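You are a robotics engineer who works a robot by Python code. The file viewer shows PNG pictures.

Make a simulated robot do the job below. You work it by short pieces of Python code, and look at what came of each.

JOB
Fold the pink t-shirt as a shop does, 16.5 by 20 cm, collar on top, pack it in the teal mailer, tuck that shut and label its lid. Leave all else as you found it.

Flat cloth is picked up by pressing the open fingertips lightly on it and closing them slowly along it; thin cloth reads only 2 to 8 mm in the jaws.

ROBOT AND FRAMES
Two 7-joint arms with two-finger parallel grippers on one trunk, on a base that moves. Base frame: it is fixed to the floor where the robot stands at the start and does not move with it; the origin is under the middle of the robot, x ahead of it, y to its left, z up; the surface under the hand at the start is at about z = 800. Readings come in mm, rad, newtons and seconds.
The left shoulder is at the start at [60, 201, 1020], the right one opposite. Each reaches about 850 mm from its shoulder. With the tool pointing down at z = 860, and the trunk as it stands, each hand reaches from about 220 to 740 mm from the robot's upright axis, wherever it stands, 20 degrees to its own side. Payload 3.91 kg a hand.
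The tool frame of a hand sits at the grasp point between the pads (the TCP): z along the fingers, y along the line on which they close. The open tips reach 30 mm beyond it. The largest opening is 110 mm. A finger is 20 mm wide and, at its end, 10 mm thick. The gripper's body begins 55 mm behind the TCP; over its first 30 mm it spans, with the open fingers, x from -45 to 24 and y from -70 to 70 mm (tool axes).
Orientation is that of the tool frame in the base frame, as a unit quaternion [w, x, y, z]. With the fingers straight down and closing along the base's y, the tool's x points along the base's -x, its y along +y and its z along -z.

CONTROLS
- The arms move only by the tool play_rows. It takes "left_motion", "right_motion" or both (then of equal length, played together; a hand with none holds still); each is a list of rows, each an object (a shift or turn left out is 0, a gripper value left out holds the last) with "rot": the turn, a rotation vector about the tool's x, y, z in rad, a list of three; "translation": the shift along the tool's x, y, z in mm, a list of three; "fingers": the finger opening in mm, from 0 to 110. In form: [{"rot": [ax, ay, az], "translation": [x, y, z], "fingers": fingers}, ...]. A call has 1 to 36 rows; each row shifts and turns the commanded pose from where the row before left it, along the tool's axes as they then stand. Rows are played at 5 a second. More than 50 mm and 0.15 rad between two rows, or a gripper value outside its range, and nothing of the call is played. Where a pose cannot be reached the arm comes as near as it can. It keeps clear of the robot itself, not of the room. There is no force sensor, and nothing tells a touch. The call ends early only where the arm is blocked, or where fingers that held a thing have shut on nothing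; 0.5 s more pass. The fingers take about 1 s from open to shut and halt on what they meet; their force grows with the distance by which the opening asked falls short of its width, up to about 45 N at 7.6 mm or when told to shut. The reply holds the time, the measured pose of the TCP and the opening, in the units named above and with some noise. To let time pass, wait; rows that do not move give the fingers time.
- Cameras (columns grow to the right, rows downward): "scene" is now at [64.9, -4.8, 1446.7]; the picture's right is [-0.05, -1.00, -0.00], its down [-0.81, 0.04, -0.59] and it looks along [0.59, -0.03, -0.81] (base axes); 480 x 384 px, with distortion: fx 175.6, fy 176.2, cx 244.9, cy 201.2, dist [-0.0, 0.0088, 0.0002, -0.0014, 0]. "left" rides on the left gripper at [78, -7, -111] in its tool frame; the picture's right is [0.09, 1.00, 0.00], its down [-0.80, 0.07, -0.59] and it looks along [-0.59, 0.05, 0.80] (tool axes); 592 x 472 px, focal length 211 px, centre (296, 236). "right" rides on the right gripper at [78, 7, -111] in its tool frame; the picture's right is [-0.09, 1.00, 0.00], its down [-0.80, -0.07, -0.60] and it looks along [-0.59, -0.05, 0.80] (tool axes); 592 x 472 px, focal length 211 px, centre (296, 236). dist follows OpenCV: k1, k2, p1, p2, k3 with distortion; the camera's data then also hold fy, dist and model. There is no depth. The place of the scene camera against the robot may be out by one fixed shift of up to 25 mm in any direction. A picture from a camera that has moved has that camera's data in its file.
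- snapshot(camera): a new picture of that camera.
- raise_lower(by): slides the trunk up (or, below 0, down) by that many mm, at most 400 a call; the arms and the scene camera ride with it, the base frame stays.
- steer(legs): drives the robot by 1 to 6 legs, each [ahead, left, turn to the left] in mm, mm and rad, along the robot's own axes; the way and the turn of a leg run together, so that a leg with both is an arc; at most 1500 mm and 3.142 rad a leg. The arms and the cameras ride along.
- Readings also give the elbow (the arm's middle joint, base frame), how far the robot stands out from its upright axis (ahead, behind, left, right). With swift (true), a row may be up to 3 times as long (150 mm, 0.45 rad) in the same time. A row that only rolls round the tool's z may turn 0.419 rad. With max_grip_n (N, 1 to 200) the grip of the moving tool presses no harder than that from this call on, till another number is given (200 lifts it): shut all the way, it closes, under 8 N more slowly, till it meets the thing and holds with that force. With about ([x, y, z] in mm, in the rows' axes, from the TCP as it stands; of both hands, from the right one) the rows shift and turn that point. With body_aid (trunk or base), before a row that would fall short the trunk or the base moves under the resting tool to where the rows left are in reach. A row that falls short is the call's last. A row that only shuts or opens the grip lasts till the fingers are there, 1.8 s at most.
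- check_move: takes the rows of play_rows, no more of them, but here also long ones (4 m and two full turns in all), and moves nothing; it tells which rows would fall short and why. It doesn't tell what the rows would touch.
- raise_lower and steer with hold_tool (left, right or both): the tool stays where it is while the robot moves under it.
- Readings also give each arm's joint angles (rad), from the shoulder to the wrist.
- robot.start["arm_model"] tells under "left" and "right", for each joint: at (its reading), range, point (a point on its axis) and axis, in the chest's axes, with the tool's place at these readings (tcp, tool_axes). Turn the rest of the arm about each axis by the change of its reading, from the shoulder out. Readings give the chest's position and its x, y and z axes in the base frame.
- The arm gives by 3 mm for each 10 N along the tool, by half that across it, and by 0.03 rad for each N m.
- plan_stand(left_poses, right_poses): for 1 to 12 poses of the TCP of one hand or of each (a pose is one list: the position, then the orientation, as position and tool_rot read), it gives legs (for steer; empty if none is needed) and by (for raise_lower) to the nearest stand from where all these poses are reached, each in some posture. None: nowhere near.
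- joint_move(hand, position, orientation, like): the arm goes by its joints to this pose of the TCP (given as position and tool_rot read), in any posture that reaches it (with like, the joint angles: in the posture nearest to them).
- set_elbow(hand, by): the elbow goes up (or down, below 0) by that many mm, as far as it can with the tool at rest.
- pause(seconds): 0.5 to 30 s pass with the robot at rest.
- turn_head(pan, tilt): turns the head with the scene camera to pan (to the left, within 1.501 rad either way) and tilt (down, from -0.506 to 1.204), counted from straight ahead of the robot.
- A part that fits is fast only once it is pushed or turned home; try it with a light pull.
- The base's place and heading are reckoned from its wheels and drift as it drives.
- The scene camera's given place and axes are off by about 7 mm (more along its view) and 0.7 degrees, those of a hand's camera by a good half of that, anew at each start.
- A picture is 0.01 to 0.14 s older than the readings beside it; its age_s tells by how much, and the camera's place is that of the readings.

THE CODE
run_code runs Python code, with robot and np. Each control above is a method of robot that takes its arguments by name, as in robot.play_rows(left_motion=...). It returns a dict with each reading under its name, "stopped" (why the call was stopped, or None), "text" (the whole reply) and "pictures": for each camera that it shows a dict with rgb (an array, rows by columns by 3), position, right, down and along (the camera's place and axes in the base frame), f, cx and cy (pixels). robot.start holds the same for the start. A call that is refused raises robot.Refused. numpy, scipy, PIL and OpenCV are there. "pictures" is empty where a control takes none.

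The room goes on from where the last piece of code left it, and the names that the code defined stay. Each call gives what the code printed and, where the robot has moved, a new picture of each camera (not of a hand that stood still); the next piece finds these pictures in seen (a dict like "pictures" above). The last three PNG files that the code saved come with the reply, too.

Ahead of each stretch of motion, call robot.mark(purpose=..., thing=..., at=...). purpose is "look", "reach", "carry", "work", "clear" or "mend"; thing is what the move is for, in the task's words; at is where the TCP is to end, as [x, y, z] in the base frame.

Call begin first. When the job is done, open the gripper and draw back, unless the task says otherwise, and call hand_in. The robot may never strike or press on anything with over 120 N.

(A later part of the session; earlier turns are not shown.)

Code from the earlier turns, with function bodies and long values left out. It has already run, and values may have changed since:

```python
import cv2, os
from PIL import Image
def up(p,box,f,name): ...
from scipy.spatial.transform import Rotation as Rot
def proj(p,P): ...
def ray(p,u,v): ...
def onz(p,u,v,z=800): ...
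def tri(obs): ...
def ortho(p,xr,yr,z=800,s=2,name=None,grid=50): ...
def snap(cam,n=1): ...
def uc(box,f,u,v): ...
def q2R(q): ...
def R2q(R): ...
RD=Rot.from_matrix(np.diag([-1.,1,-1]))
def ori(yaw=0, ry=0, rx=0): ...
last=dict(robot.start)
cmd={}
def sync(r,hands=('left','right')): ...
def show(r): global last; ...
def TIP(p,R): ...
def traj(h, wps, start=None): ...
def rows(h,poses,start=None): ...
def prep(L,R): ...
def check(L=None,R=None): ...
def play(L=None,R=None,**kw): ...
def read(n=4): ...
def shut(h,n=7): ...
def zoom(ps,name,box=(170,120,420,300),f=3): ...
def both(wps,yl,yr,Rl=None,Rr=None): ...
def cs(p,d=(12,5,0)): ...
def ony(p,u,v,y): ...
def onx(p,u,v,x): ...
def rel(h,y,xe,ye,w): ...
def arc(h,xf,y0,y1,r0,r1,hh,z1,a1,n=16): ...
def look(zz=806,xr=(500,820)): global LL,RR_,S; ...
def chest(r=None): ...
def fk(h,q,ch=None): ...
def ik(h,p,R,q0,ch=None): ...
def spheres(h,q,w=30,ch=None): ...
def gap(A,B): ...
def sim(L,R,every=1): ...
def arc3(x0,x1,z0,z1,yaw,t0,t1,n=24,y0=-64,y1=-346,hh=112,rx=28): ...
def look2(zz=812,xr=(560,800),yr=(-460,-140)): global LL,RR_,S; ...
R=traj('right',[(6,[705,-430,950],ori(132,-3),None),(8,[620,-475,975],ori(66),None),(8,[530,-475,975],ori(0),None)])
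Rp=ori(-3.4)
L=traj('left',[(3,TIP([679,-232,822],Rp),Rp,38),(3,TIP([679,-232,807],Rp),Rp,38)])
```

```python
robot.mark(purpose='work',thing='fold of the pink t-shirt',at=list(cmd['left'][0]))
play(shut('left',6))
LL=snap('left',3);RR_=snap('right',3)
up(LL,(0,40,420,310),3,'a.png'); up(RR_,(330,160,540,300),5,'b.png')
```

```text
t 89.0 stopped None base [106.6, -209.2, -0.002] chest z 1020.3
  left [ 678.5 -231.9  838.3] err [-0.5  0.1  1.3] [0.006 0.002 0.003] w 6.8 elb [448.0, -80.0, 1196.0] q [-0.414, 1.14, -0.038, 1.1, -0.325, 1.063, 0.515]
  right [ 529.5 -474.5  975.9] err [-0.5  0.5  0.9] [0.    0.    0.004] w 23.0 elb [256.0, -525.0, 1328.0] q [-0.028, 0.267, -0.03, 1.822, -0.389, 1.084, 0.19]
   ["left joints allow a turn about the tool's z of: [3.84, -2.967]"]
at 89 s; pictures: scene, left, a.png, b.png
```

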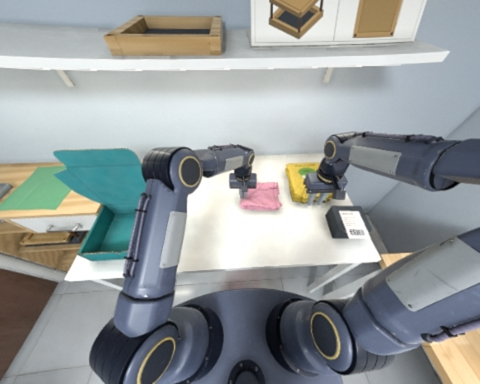

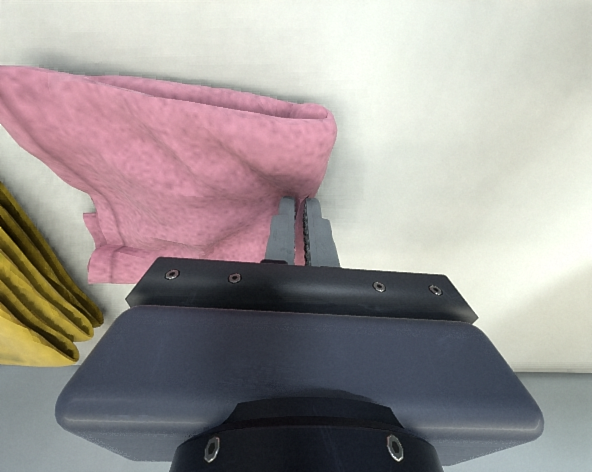

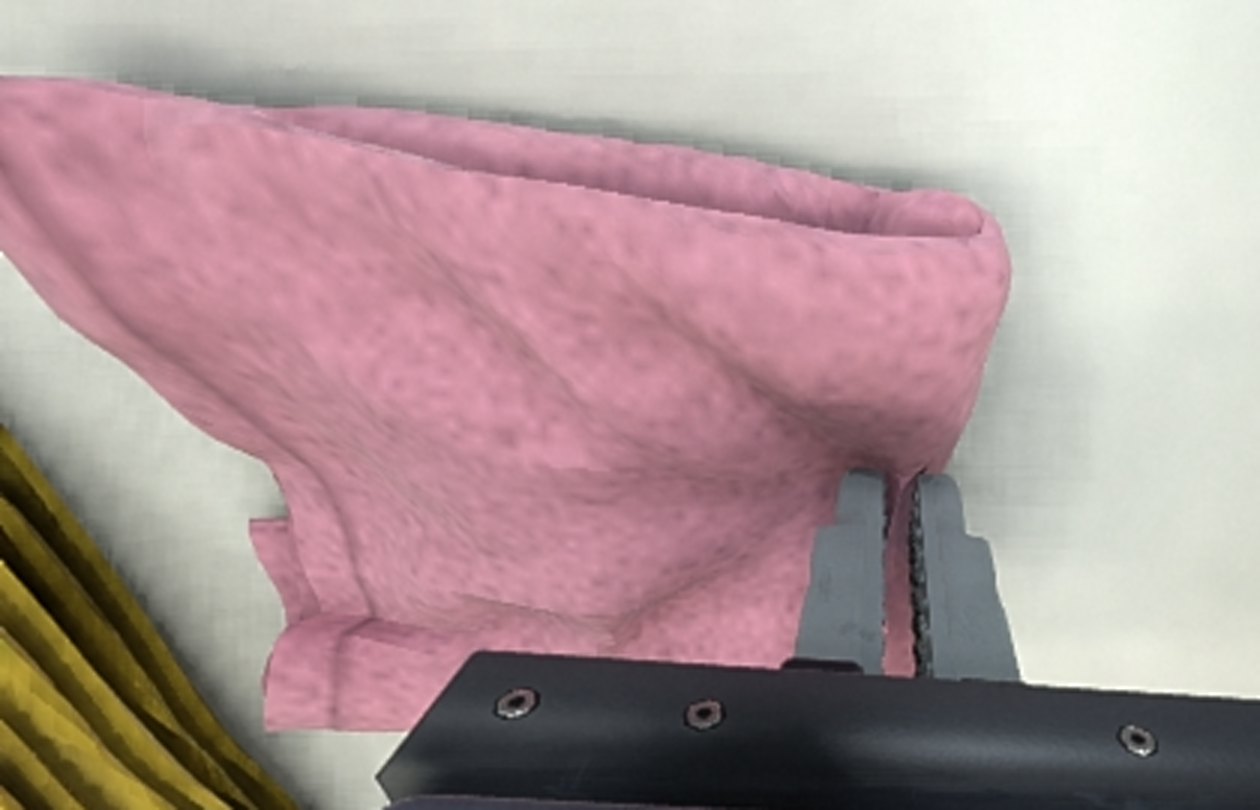

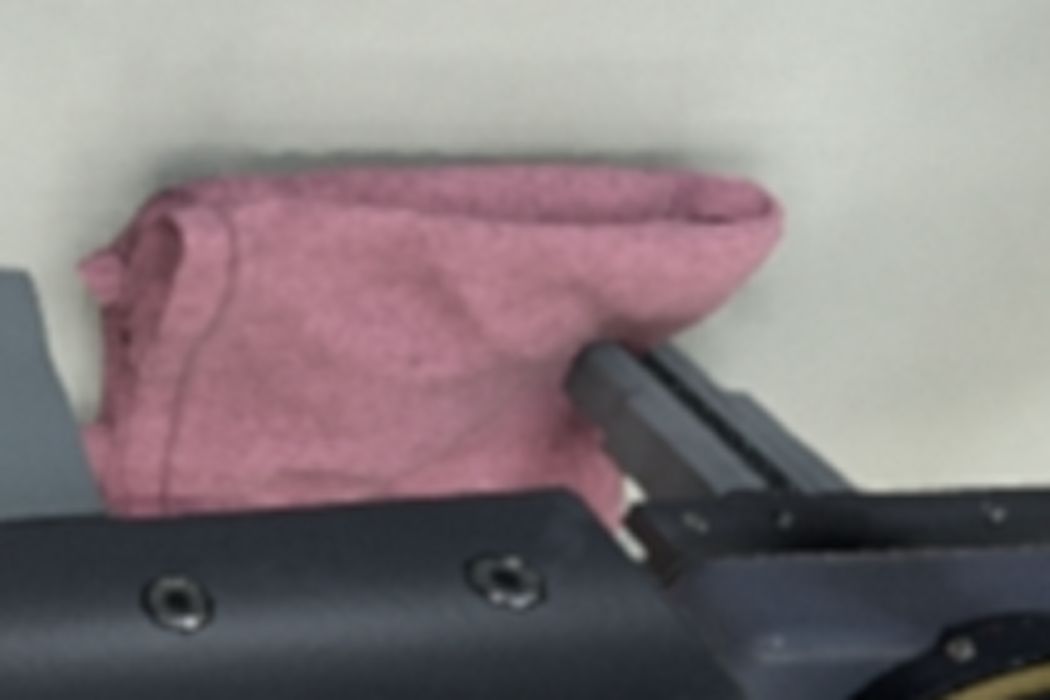

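```python
wp=[(2,[679,-232,825],-3.4,0),(4,[665,-228,915],-3,3),(5,[600,-170,990],-1.5,12),(5,[540,-70,1005],0,22),(3,[530,-45,1005],0,25)]
L=traj('left',[(n,TIP(p,ori(a,0,b)),ori(a,0,b),None) for n,p,a,b in wp])
c=check(L)
robot.mark(purpose='work',thing='pink t-shirt',at=list(L[-1][0]))
play(L)
S=snap('scene',4); up(S,(140,140,300,270),7,'a.png')
```

```text
left 19 rows; max step 26.4 0.035
every row is in reach
t 93.3 stopped None base [106.6, -209.2, -0.002] chest z 1020.3
  left [ 529.6  -57.4 1033.5] err [-0.4  0.3  1.3] [-0.001  0.002  0.   ] w 3.6 elb [282.0, 9.0, 1338.0] q [-0.653, 0.443, -0.218, 1.688, -0.611, 1.436, 0.654]
  right [ 529.6 -474.2  975.9] err [-0.4  0.8  0.9] [0.    0.002 0.004] w 23.0 elb [257.0, -525.0, 1328.0] q [-0.028, 0.269, -0.03, 1.82, -0.389, 1.084, 0.19]
   ["left joints allow a turn about the tool's z of: [3.84, -3.84]"]
at 95 s; pictures: scene, left, a.png
```

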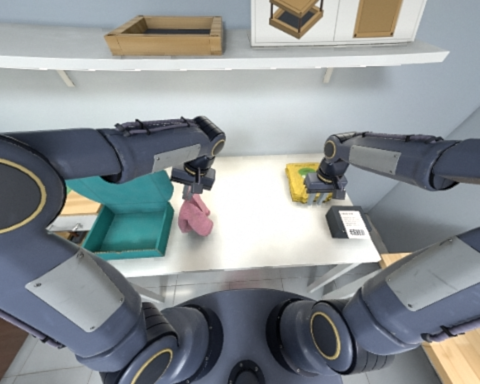

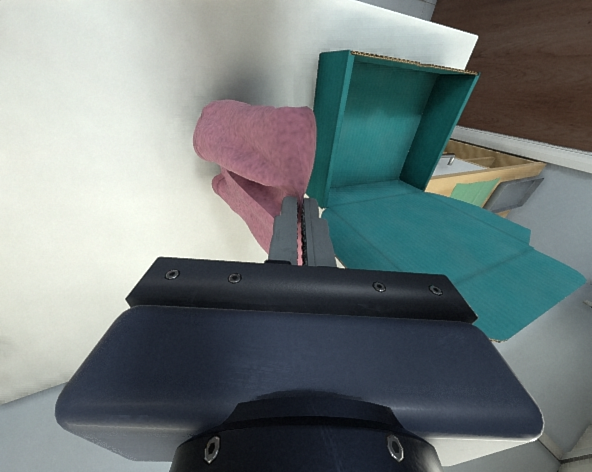

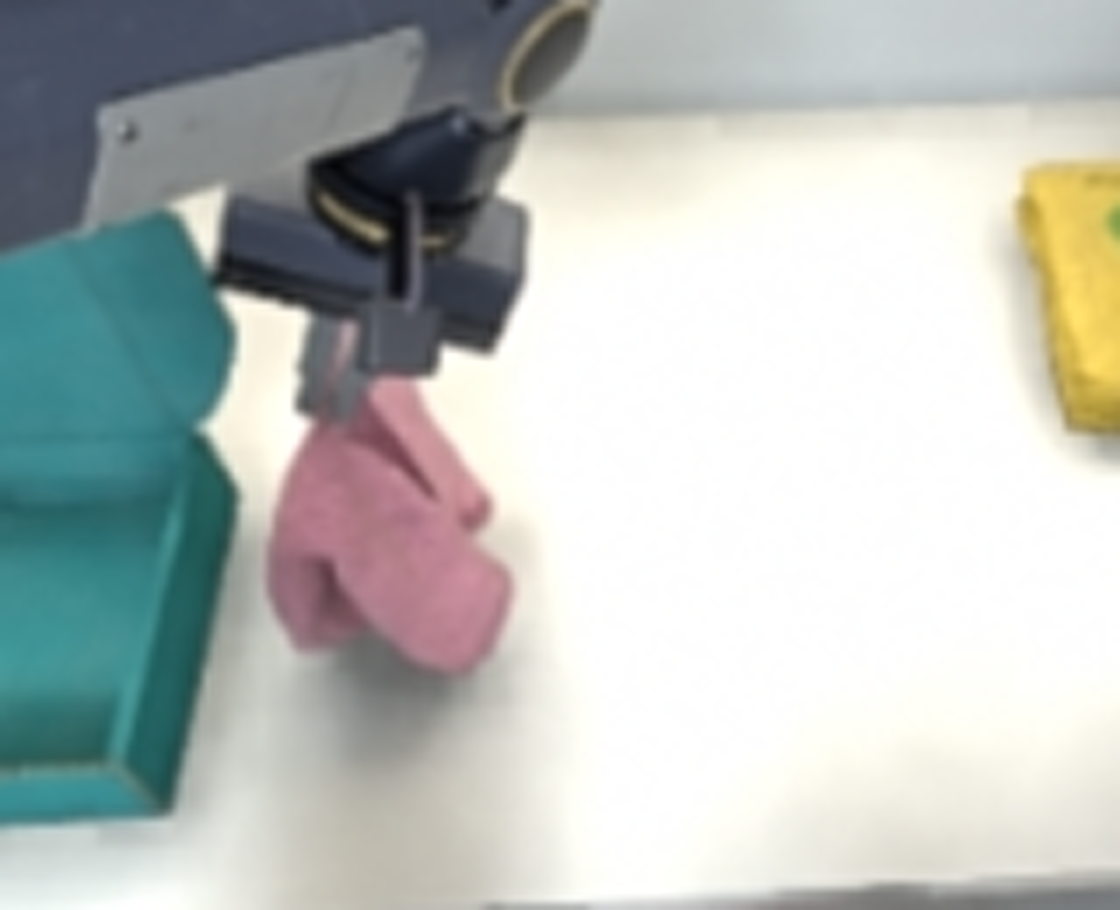

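```python
L9=snap('left',4);R9=snap('right',4);S9=snap('scene',8)
up(L9,(170,80,350,280),6,'a.png'); up(S9,(165,180,230,250),16,'b.png'); Image.fromarray(cv2.resize(R9['rgb'],None,fx=2,fy=2,interpolation=cv2.INTER_CUBIC)).save('c.png')
```

```text
at 95 s; pictures: a.png, b.png, c.png
```

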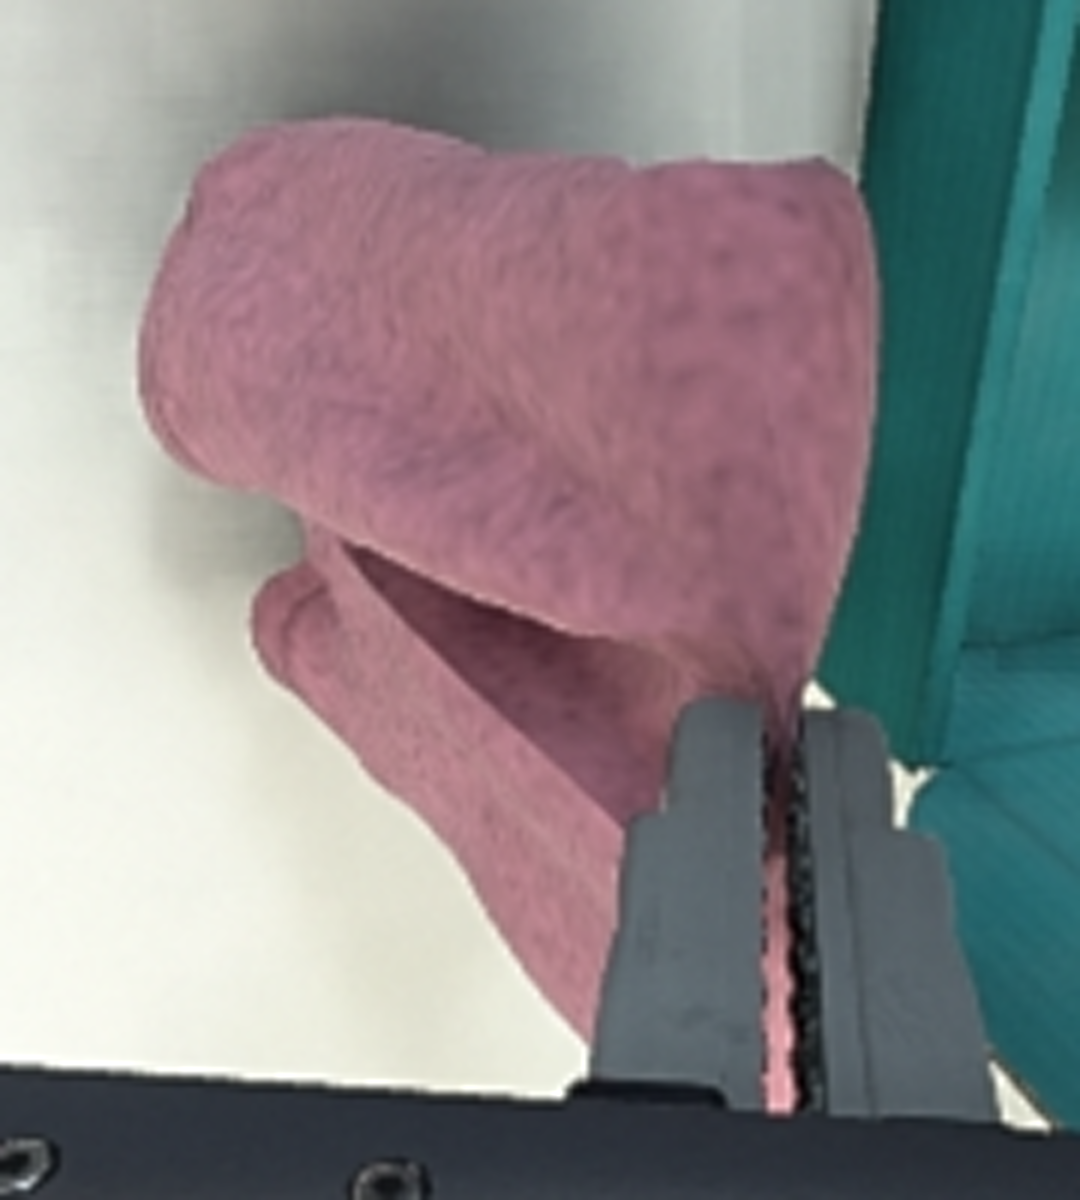

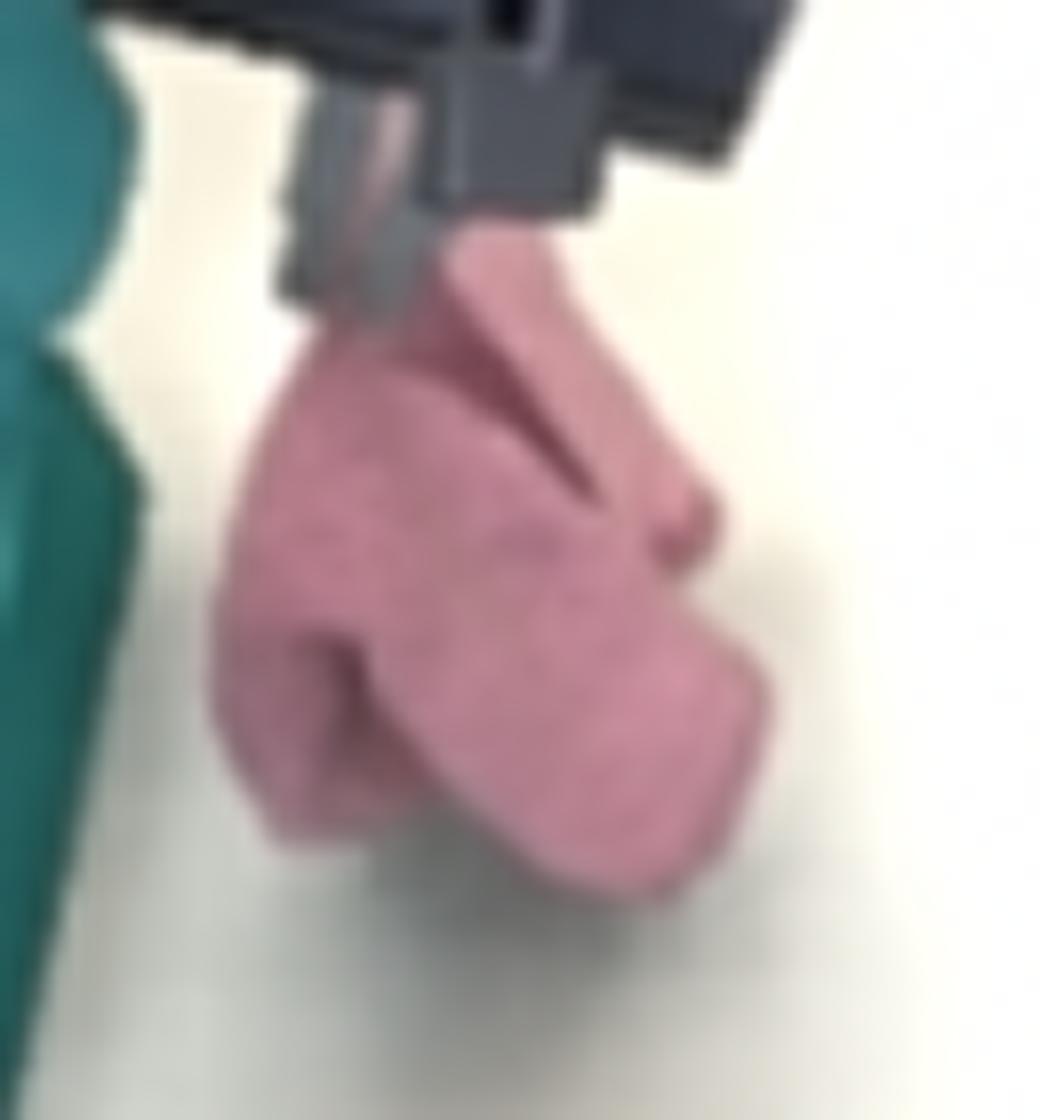

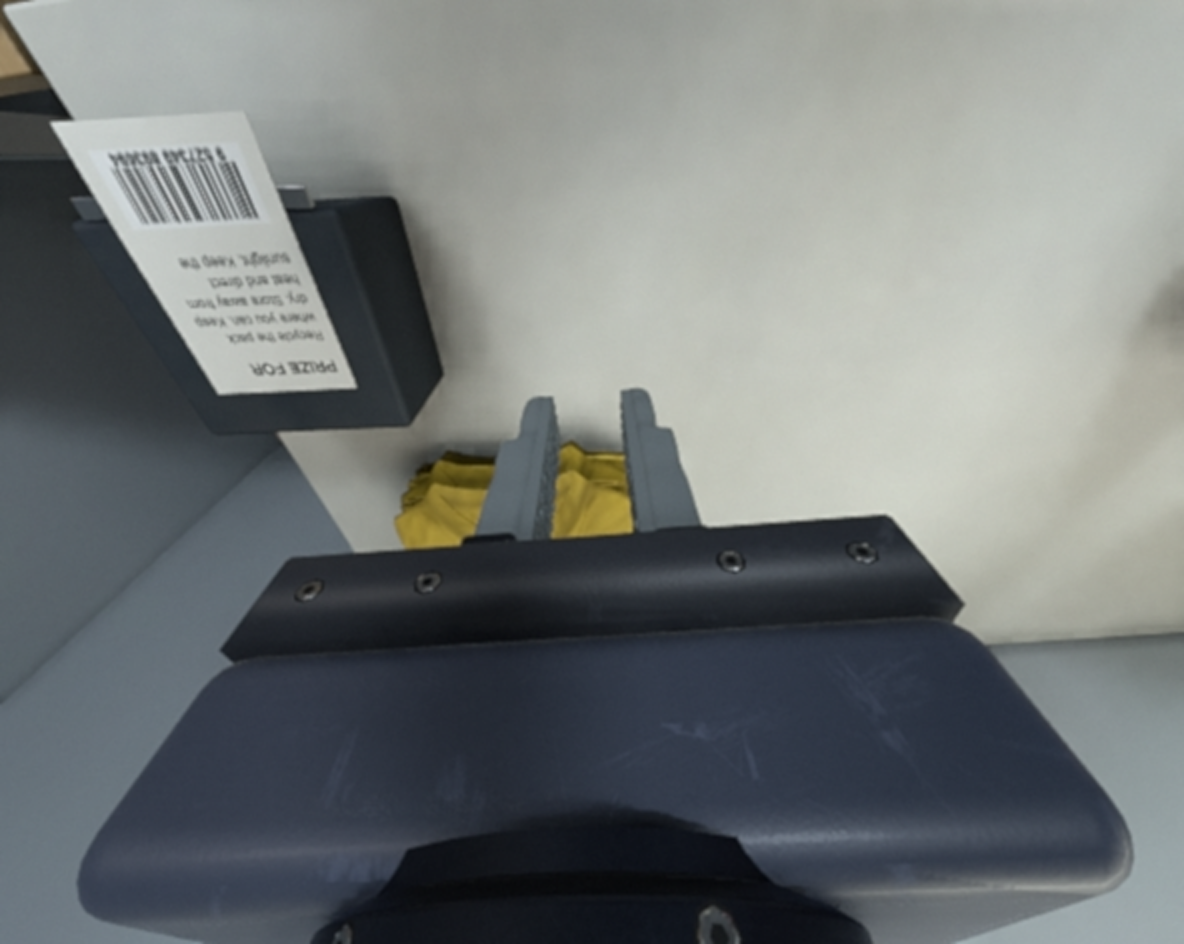

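```python
wp=[(6,[480,-130,1005],-45,4,10),(6,[425,-205,1000],-90,10,0),(3,[465,-209,970],-90,18,0),(4,[545,-209,905],-90,24,0),(4,[625,-209,845],-90,28,0),(4,[672,-209,818],-90,30,0)]
L=traj('left',[(n,TIP(p,ori(a,b,c)),ori(a,b,c),None) for n,p,a,b,c in wp])
sim(L,None,5);c=check(L)
if 'every row' in c['text']:
    robot.mark(purpose='mend',thing='pink t-shirt',at=list(L[-1][0]))
    play(L)
    S=snap('scene',4); ortho(cs(S),(400,800),(-400,0),s=2.5,name='a.png',z=815)
    LL=snap('left',3); ortho(LL,(440,740),(-320,-80),s=3,name='b.png',z=815,grid=20)
```

```text
0 (233, 'fore', 'fore') err 0.0 0.0 elb [ 281.   12. 1338.] [ 259. -525. 1327.] q5-7 [-0.6  1.4  0.5] [-0.4  1.1  0.2]
5 (196, 'body', 'body') err 0.0 0.0 elb [ 276.   25. 1338.] [ 259. -525. 1327.] q5-7 [-0.4  1.4 -0. ] [-0.4  1.1  0.2]
10 (172, 'body', 'body') err 0.0 0.0 elb [ 281.   27. 1336.] [ 259. -525. 1327.] q5-7 [-0.2  1.3 -0.6] [-0.4  1.1  0.2]
15 (151, 'body', 'body') err 0.0 0.0 elb [ 360.   -3. 1298.] [ 259. -525. 1327.] q5-7 [-0.2  1.4 -0.8] [-0.4  1.1  0.2]
20 (163, 'body', 'body') err 0.0 0.0 elb [ 453.  -44. 1199.] [ 259. -525. 1327.] q5-7 [-0.2  1.6 -1. ] [-0.4  1.1  0.2]
25 (208, 'body', 'body') err 0.001 0.0 elb [ 492.  -94. 1069.] [ 259. -525. 1327.] q5-7 [-0.3  1.9 -1.2] [-0.4  1.1  0.2]
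26 (200, 'fore', 'body') err 0.067 0.0 elb [ 489. -116. 1018.] [ 259. -525. 1327.] q5-7 [-0.3  2.  -1.2] [-0.4  1.1  0.2]
left 27 rows; max step 28.2 0.14
every row is in reach
t 101.5 stopped None base [106.6, -209.2, -0.002] chest z 1020.0
  left [ 686.9 -209.9  846.2] err [-0.1 -0.9  2.2] [-0.007  0.002  0.004] w 3.2 elb [493.0, -102.0, 1036.0] q [-0.267, 1.618, 0.49, 0.113, -0.641, 2.021, -1.183]
  right [ 528.9 -474.3  975.5] err [-1.1  0.7  0.5] [0.    0.    0.004] w 23.0 elb [255.0, -525.0, 1328.0] q [-0.028, 0.264, -0.03, 1.826, -0.391, 1.084, 0.192]
   ["left joints allow a turn about the tool's z of: [0.0, 0.0]"]
at 102 s; pictures: scene, left, a.png, b.png
```

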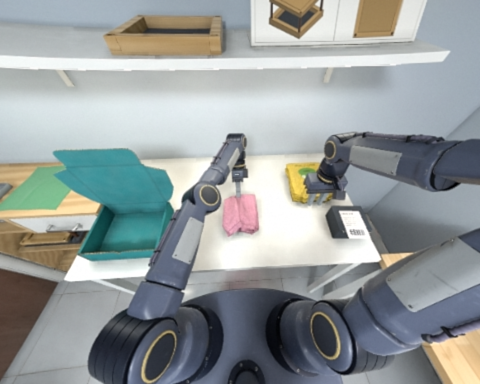

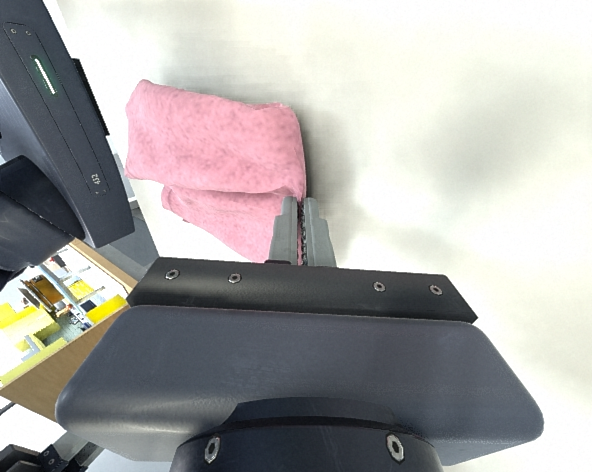

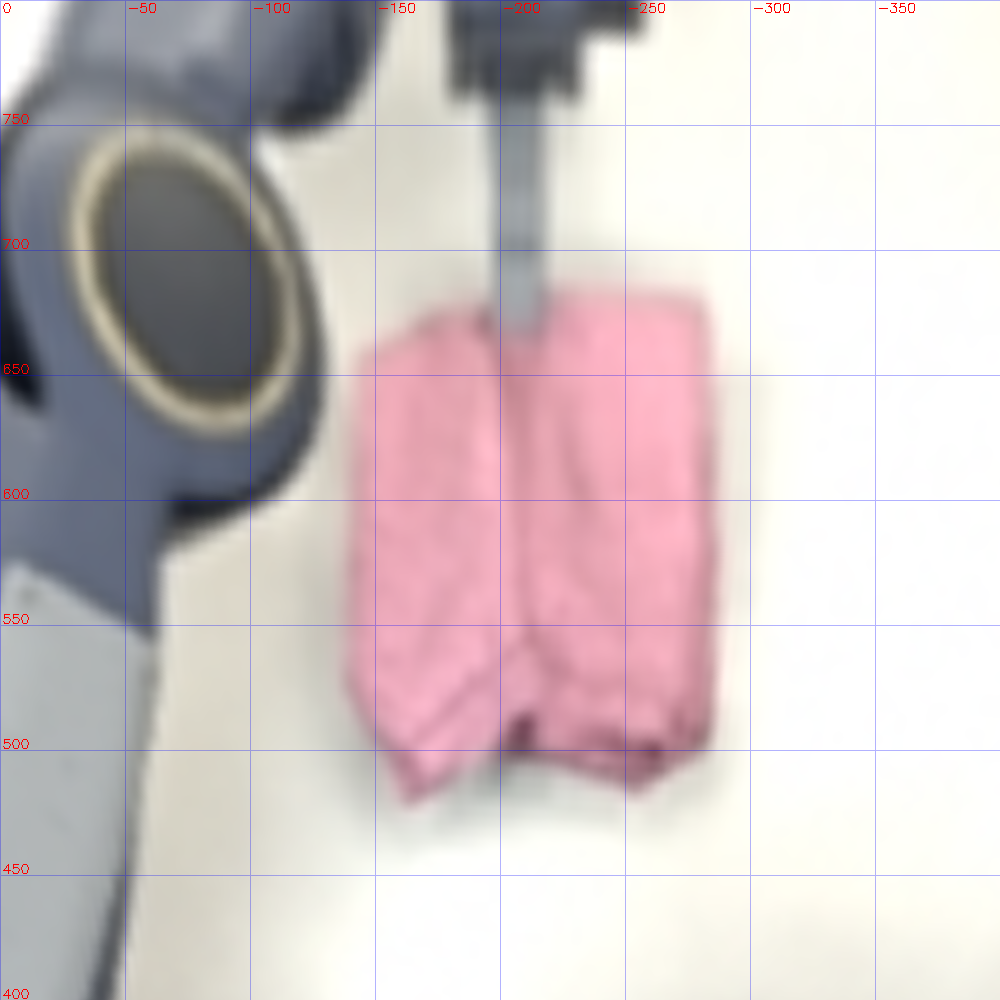

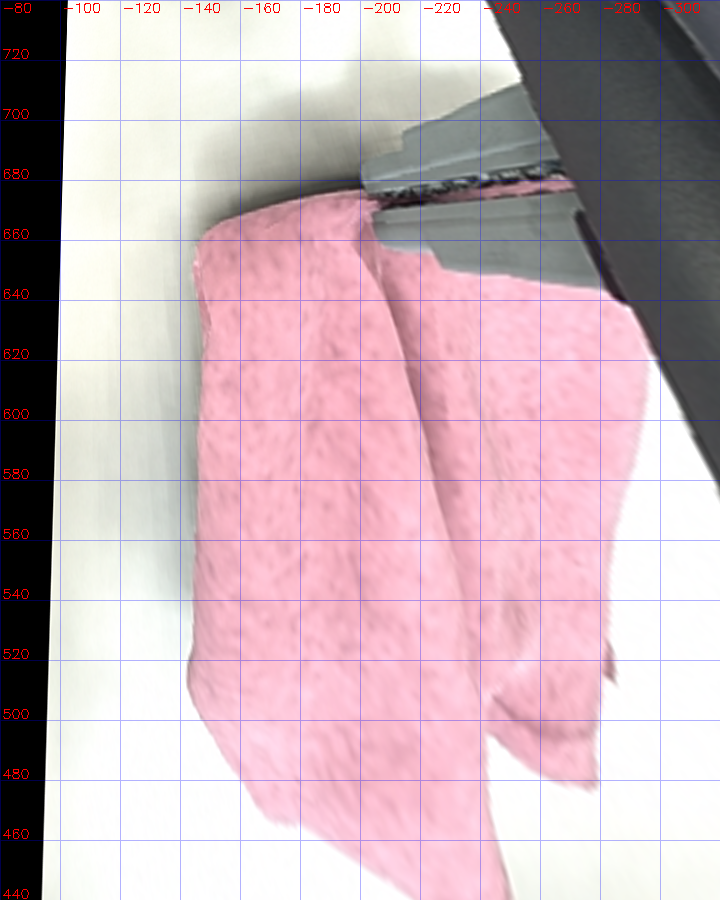

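```python
L=traj('left',[(2,TIP([672,-209,822],ori(-90,27)),ori(-90,27),22),(3,TIP([680,-207,850],ori(-90,16)),ori(-90,16),26),(4,TIP([660,-180,905],ori(-90,4,-4)),ori(-90,4,-4),36),(7,TIP([640,-150,910],ori(-90,0,-7)),ori(-90,0,-7),40)])
R=traj('right',[(8,TIP([590,-400,940],ori(45,0,4)),ori(45,0,4),40),(8,TIP([640,-285,910],ori(90,0,7)),ori(90,0,7),40)])
sim(L,R,3);c=check(L,R)
if 'every row' in c['text']:
    robot.mark(purpose='reach',thing='fold of the pink t-shirt',at=list(L[-1][0]))
    play(L,R)
    S=snap('scene',6); ortho(cs(S),(400,800),(-400,0),s=2.5,name='a.png',z=815)
    LL=snap('left',3);RR_=snap('right',3)
    a=ortho(LL,(440,740),(-320,-100),s=3,z=815,grid=20);b=ortho(RR_,(440,740),(-320,-100),s=3,z=815,grid=20)
    Image.fromarray(np.hstack([a,b])).save('b.png')
```

```text
0 (204, 'fore', 'body') err 0.0 0.0 elb [ 496.  -91. 1046.] [ 267. -525. 1324.] q5-7 [-0.6  2.  -1.1] [-0.4  1.1  0.1]
3 (168, 'body', 'body') err 0.0 0.001 elb [ 493.  -48. 1106.] [ 290. -523. 1317.] q5-7 [-0.7  1.7 -1. ] [-0.4  1.1 -0.1]
6 (130, 'body', 'body') err 0.0 0.0 elb [ 471.    0. 1170.] [ 315. -519. 1306.] q5-7 [-0.7  1.5 -0.9] [-0.4  1.1 -0.4]
9 (111, 'body', 'body') err 0.001 0.0 elb [ 441.   43. 1212.] [ 341. -512. 1294.] q5-7 [-0.7  1.3 -0.9] [-0.4  1.1 -0.6]
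12 (92, 'body', 'body') err 0.0 0.0 elb [ 427.   63. 1224.] [ 371. -500. 1277.] q5-7 [-0.7  1.3 -0.9] [-0.4  1.1 -0.8]
15 (70, 'body', 'body') err 0.0 0.0 elb [ 416.   77. 1232.] [ 402. -482. 1255.] q5-7 [-0.7  1.2 -0.9] [-0.5  1.1 -1. ]
left 16 rows; max step 21.2 0.064
right 16 rows; max step 18.2 0.099
every row is in reach
t 106.2 stopped None base [106.6, -209.2, -0.002] chest z 1019.6
  left [ 639.4 -145.4  940.5] err [-0.6  0.9  0.7] [ 0.003  0.    -0.002] w 39.3 elb [406.0, 63.0, 1247.0] q [-0.028, 0.785, 0.44, 1.395, -0.567, 1.166, -0.937]
  right [ 639.9 -287.9  940.8] err [-0.1  0.8  1. ] [ 0.004 -0.001  0.004] w 41.0 elb [398.0, -481.0, 1258.0] q [-0.087, 0.756, 0.325, 1.405, -0.485, 1.129, -0.997]
   ["left joints allow a turn about the tool's z of: [2.269, -4.887]", "right joints allow a turn about the tool's z of: [4.887, -2.269]"]
at 106 s; pictures: scene, right, left, a.png, b.png
```

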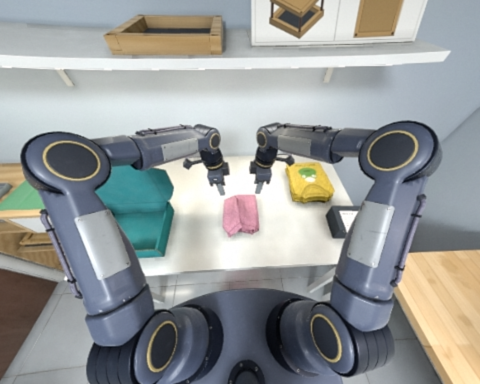

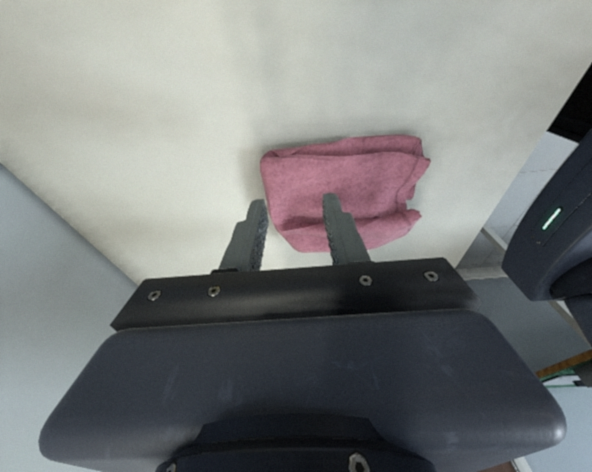

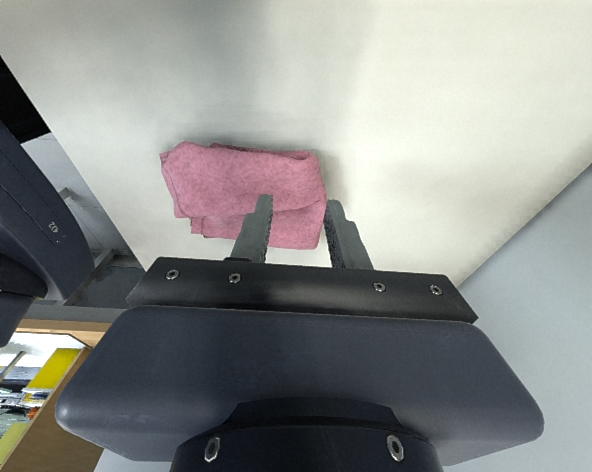

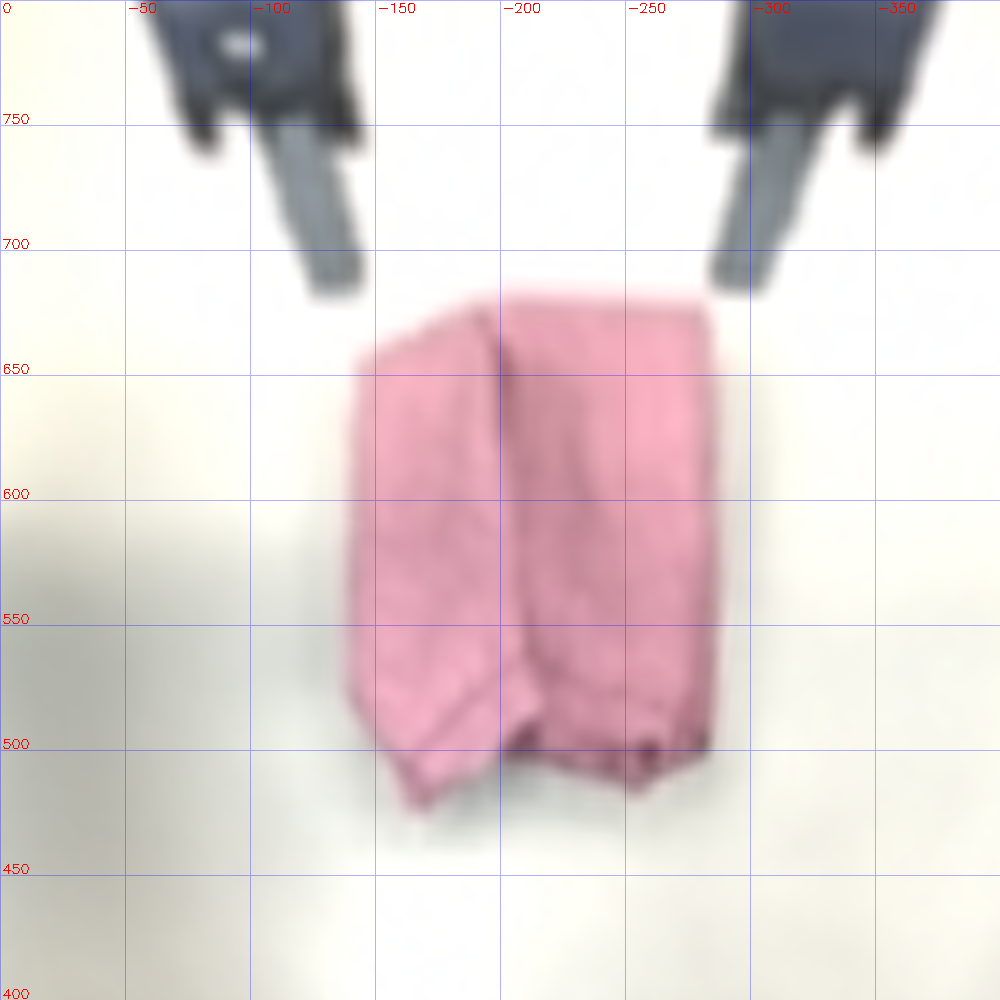

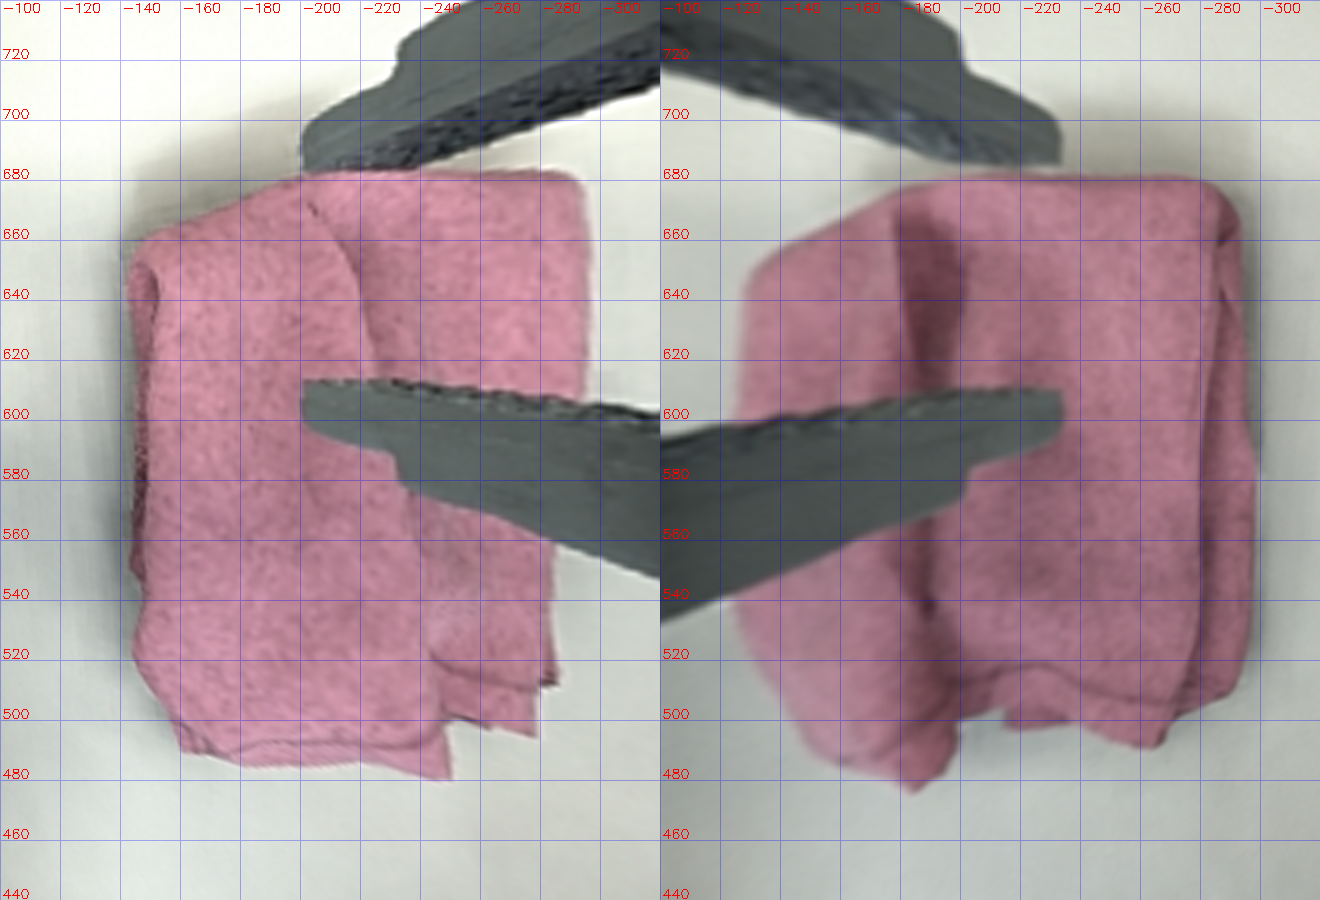

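```python
LA=snap('left',6);RA=snap('right',6);SA=snap('scene',8)
up(LA,(150,125,350,265),7,'a.png'); up(RA,(245,120,445,265),7,'b.png'); up(SA,(212,185,272,245),16,'c.png')
```

```text
at 106 s; pictures: a.png, b.png, c.png
```

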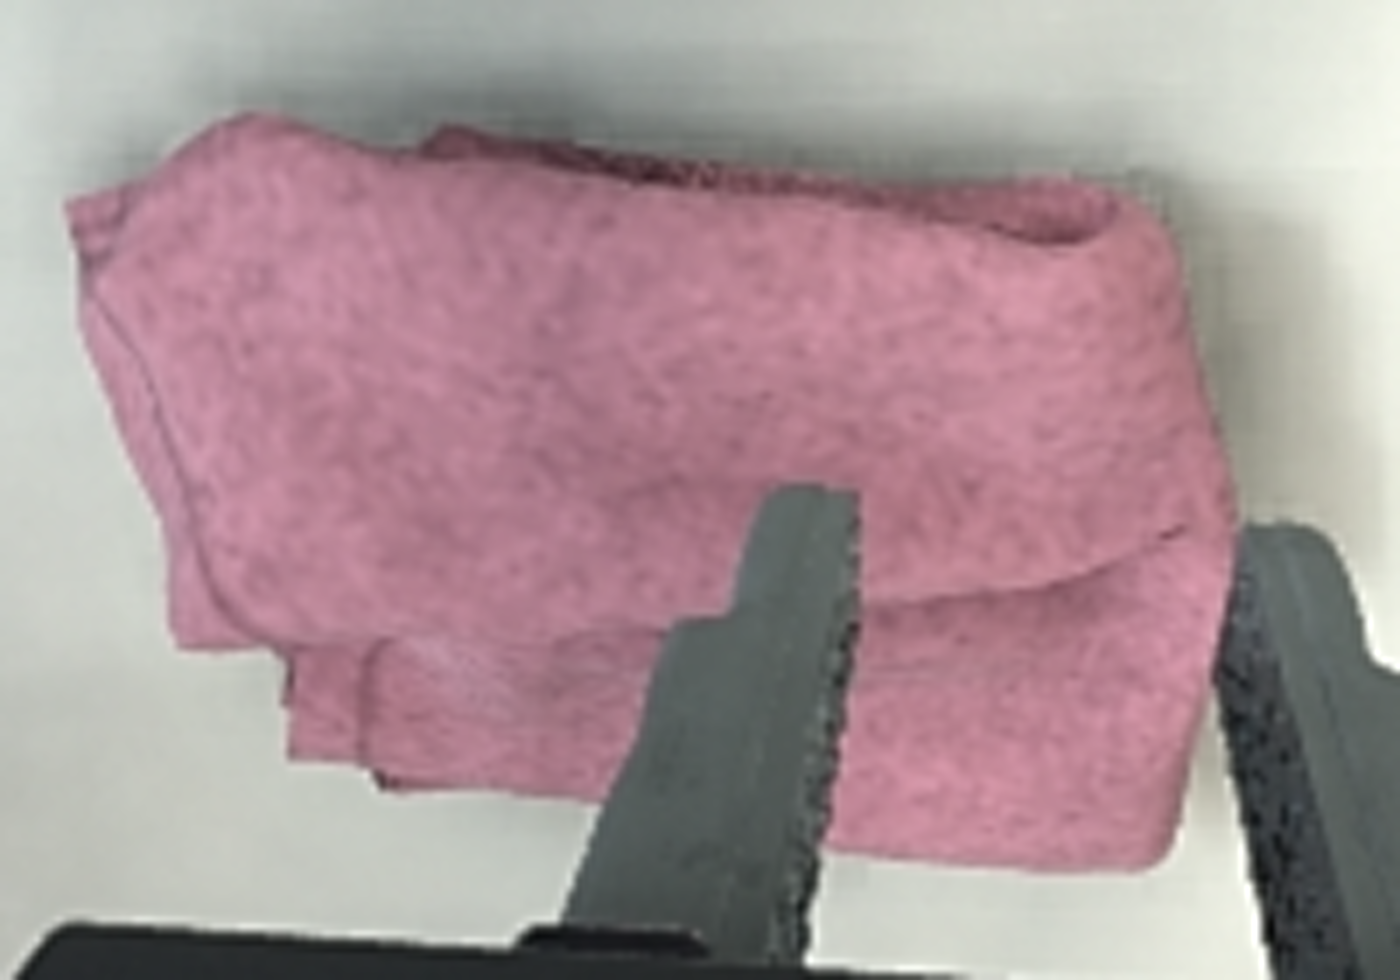

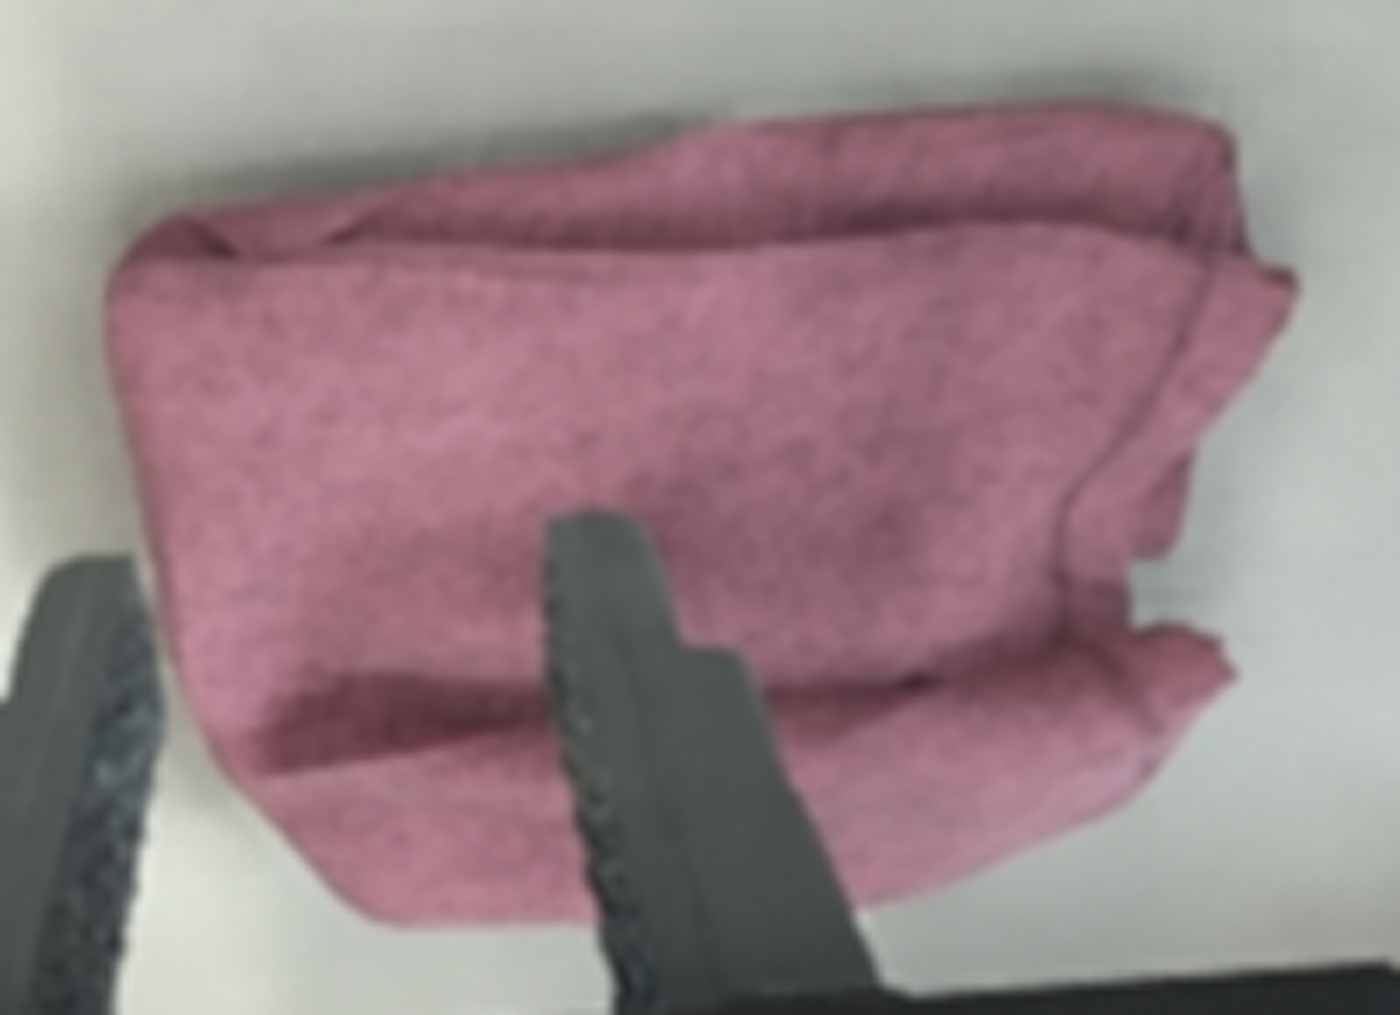

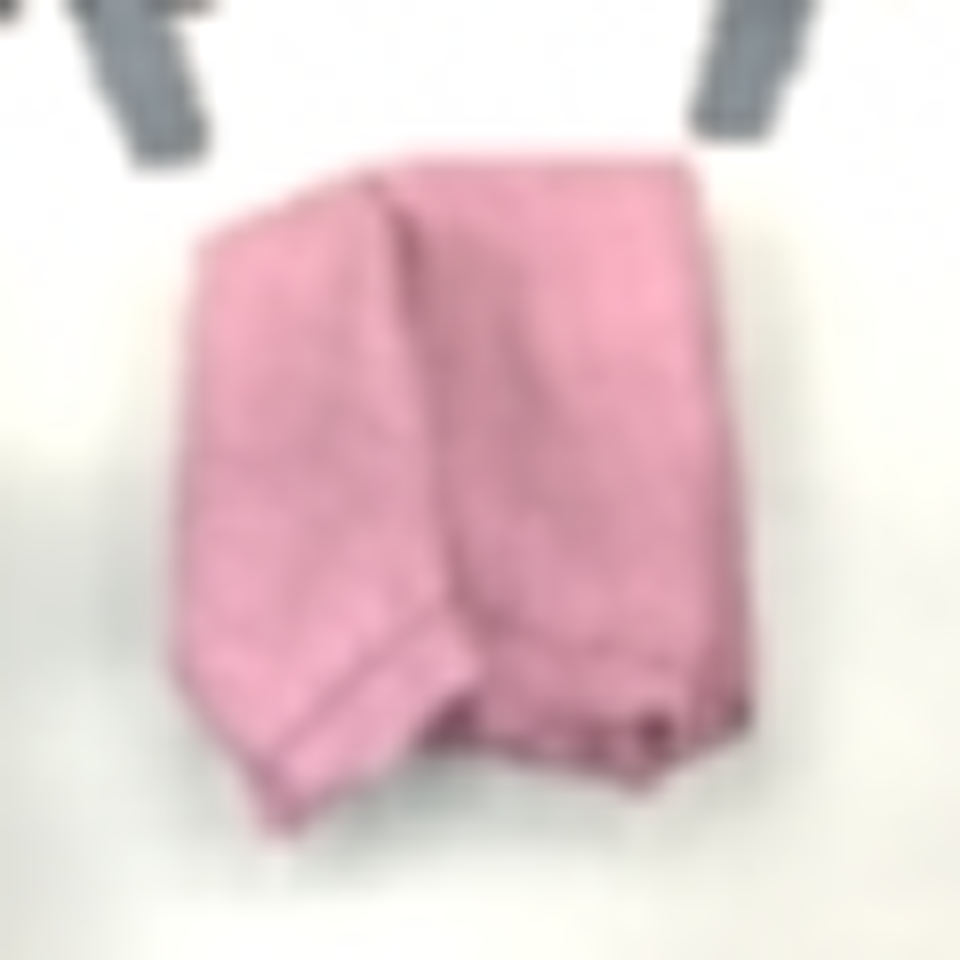

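```python
def rig(h,a=0,lean=0,tilt=0):
    return Rot.from_euler('z',a,degrees=True)*Rot.from_euler('y',lean,degrees=True)*Rot.from_euler('x',tilt,degrees=True)*Rot.from_euler('z',-90 if h=='left' else 90,degrees=True)*RD
GL=rig('left',15,8,-29);GR=rig('right',0,8,-17)
L=traj('left',[(5,TIP([652,-170,865],GL),GL,52),(3,TIP([653,-174,840],GL),None,52)])
R=traj('right',[(5,TIP([662,-275,865],GR),GR,52),(3,TIP([664,-273,840],GR),None,52)])
sim(L,R,2);c=check(L,R)
print(gap(spheres('left',ik('left',TIP([653,-174,810],GL),GL,last['left_joint angles'])[0],52),spheres('right',ik('right',TIP([664,-273,809],GR),GR,last['right_joint angles'])[0],52)))
```

```text
0 (59, 'body', 'body') err 0.0 0.0 elb [ 413.   71. 1237.] [ 416. -459. 1245.] q5-7 [-0.5  1.1 -0.9] [-0.5  1.2 -1. ]
2 (42, 'body', 'body') err 0.0 0.0 elb [ 419.   92. 1220.] [ 439. -417. 1221.] q5-7 [-0.4  1.  -0.9] [-0.6  1.4 -0.9]
4 (31, 'body', 'body') err 0.0 0.0 elb [ 423.  116. 1201.] [ 455. -377. 1194.] q5-7 [-0.3  0.9 -0.9] [-0.7  1.5 -0.9]
6 (27, 'body', 'body') err 0.0 0.0 elb [ 430.  114. 1192.] [ 460. -375. 1185.] q5-7 [-0.3  0.8 -0.9] [-0.7  1.5 -0.9]
7 (26, 'body', 'body') err 0.0 0.0 elb [ 433.  113. 1188.] [ 462. -374. 1182.] q5-7 [-0.3  0.8 -0.9] [-0.7  1.5 -0.9]
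left 8 rows; max step 11.2 0.1
right 8 rows; max step 14.0 0.088
every row is in reach
(26, 'body', 'body')
at 106 s; pictures: scene
```

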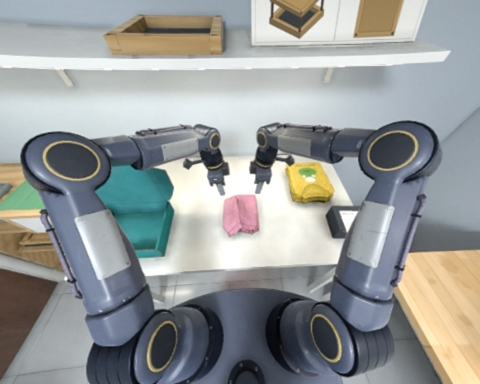

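```python
L=traj('left',[(5,TIP([652,-170,865],GL),GL,52),(3,TIP([654,-174,835],GL),None,52),(3,TIP([654,-174,812],GL),None,52)])
R=traj('right',[(5,TIP([662,-275,865],GR),GR,52),(3,TIP([664,-273,835],GR),None,52),(3,TIP([664,-273,810],GR),None,52)])
robot.mark(purpose='reach',thing='fold of the pink t-shirt',at=list(L[-1][0]))
play(L,R)
zoom([snap('left',2),snap('right',2)],'a.png',box=(150,100,450,290),f=2.6)
```

```text
t 108.9 stopped None base [106.6, -209.2, -0.002] chest z 1020.1
  left [ 652.5 -158.   838.7] err [-1.3  1.   0.7] [ 0.004 -0.006 -0.001] w 52.4 elb [440.0, 117.0, 1173.0] q [0.25, 0.983, 0.527, 1.466, -0.367, 0.777, -0.949]
  right [ 667.3 -263.5  838.9] err [-0.7  0.7  0.5] [ 0.    -0.002  0.005] w 52.5 elb [466.0, -371.0, 1171.0] q [-0.302, 1.187, 0.141, 1.03, -0.67, 1.405, -0.902]
   ["left joints allow a turn about the tool's z of: [2.443, -2.618]", "right joints allow a turn about the tool's z of: [4.538, -2.269]"]
at 109 s; pictures: scene, right, left, a.png
```

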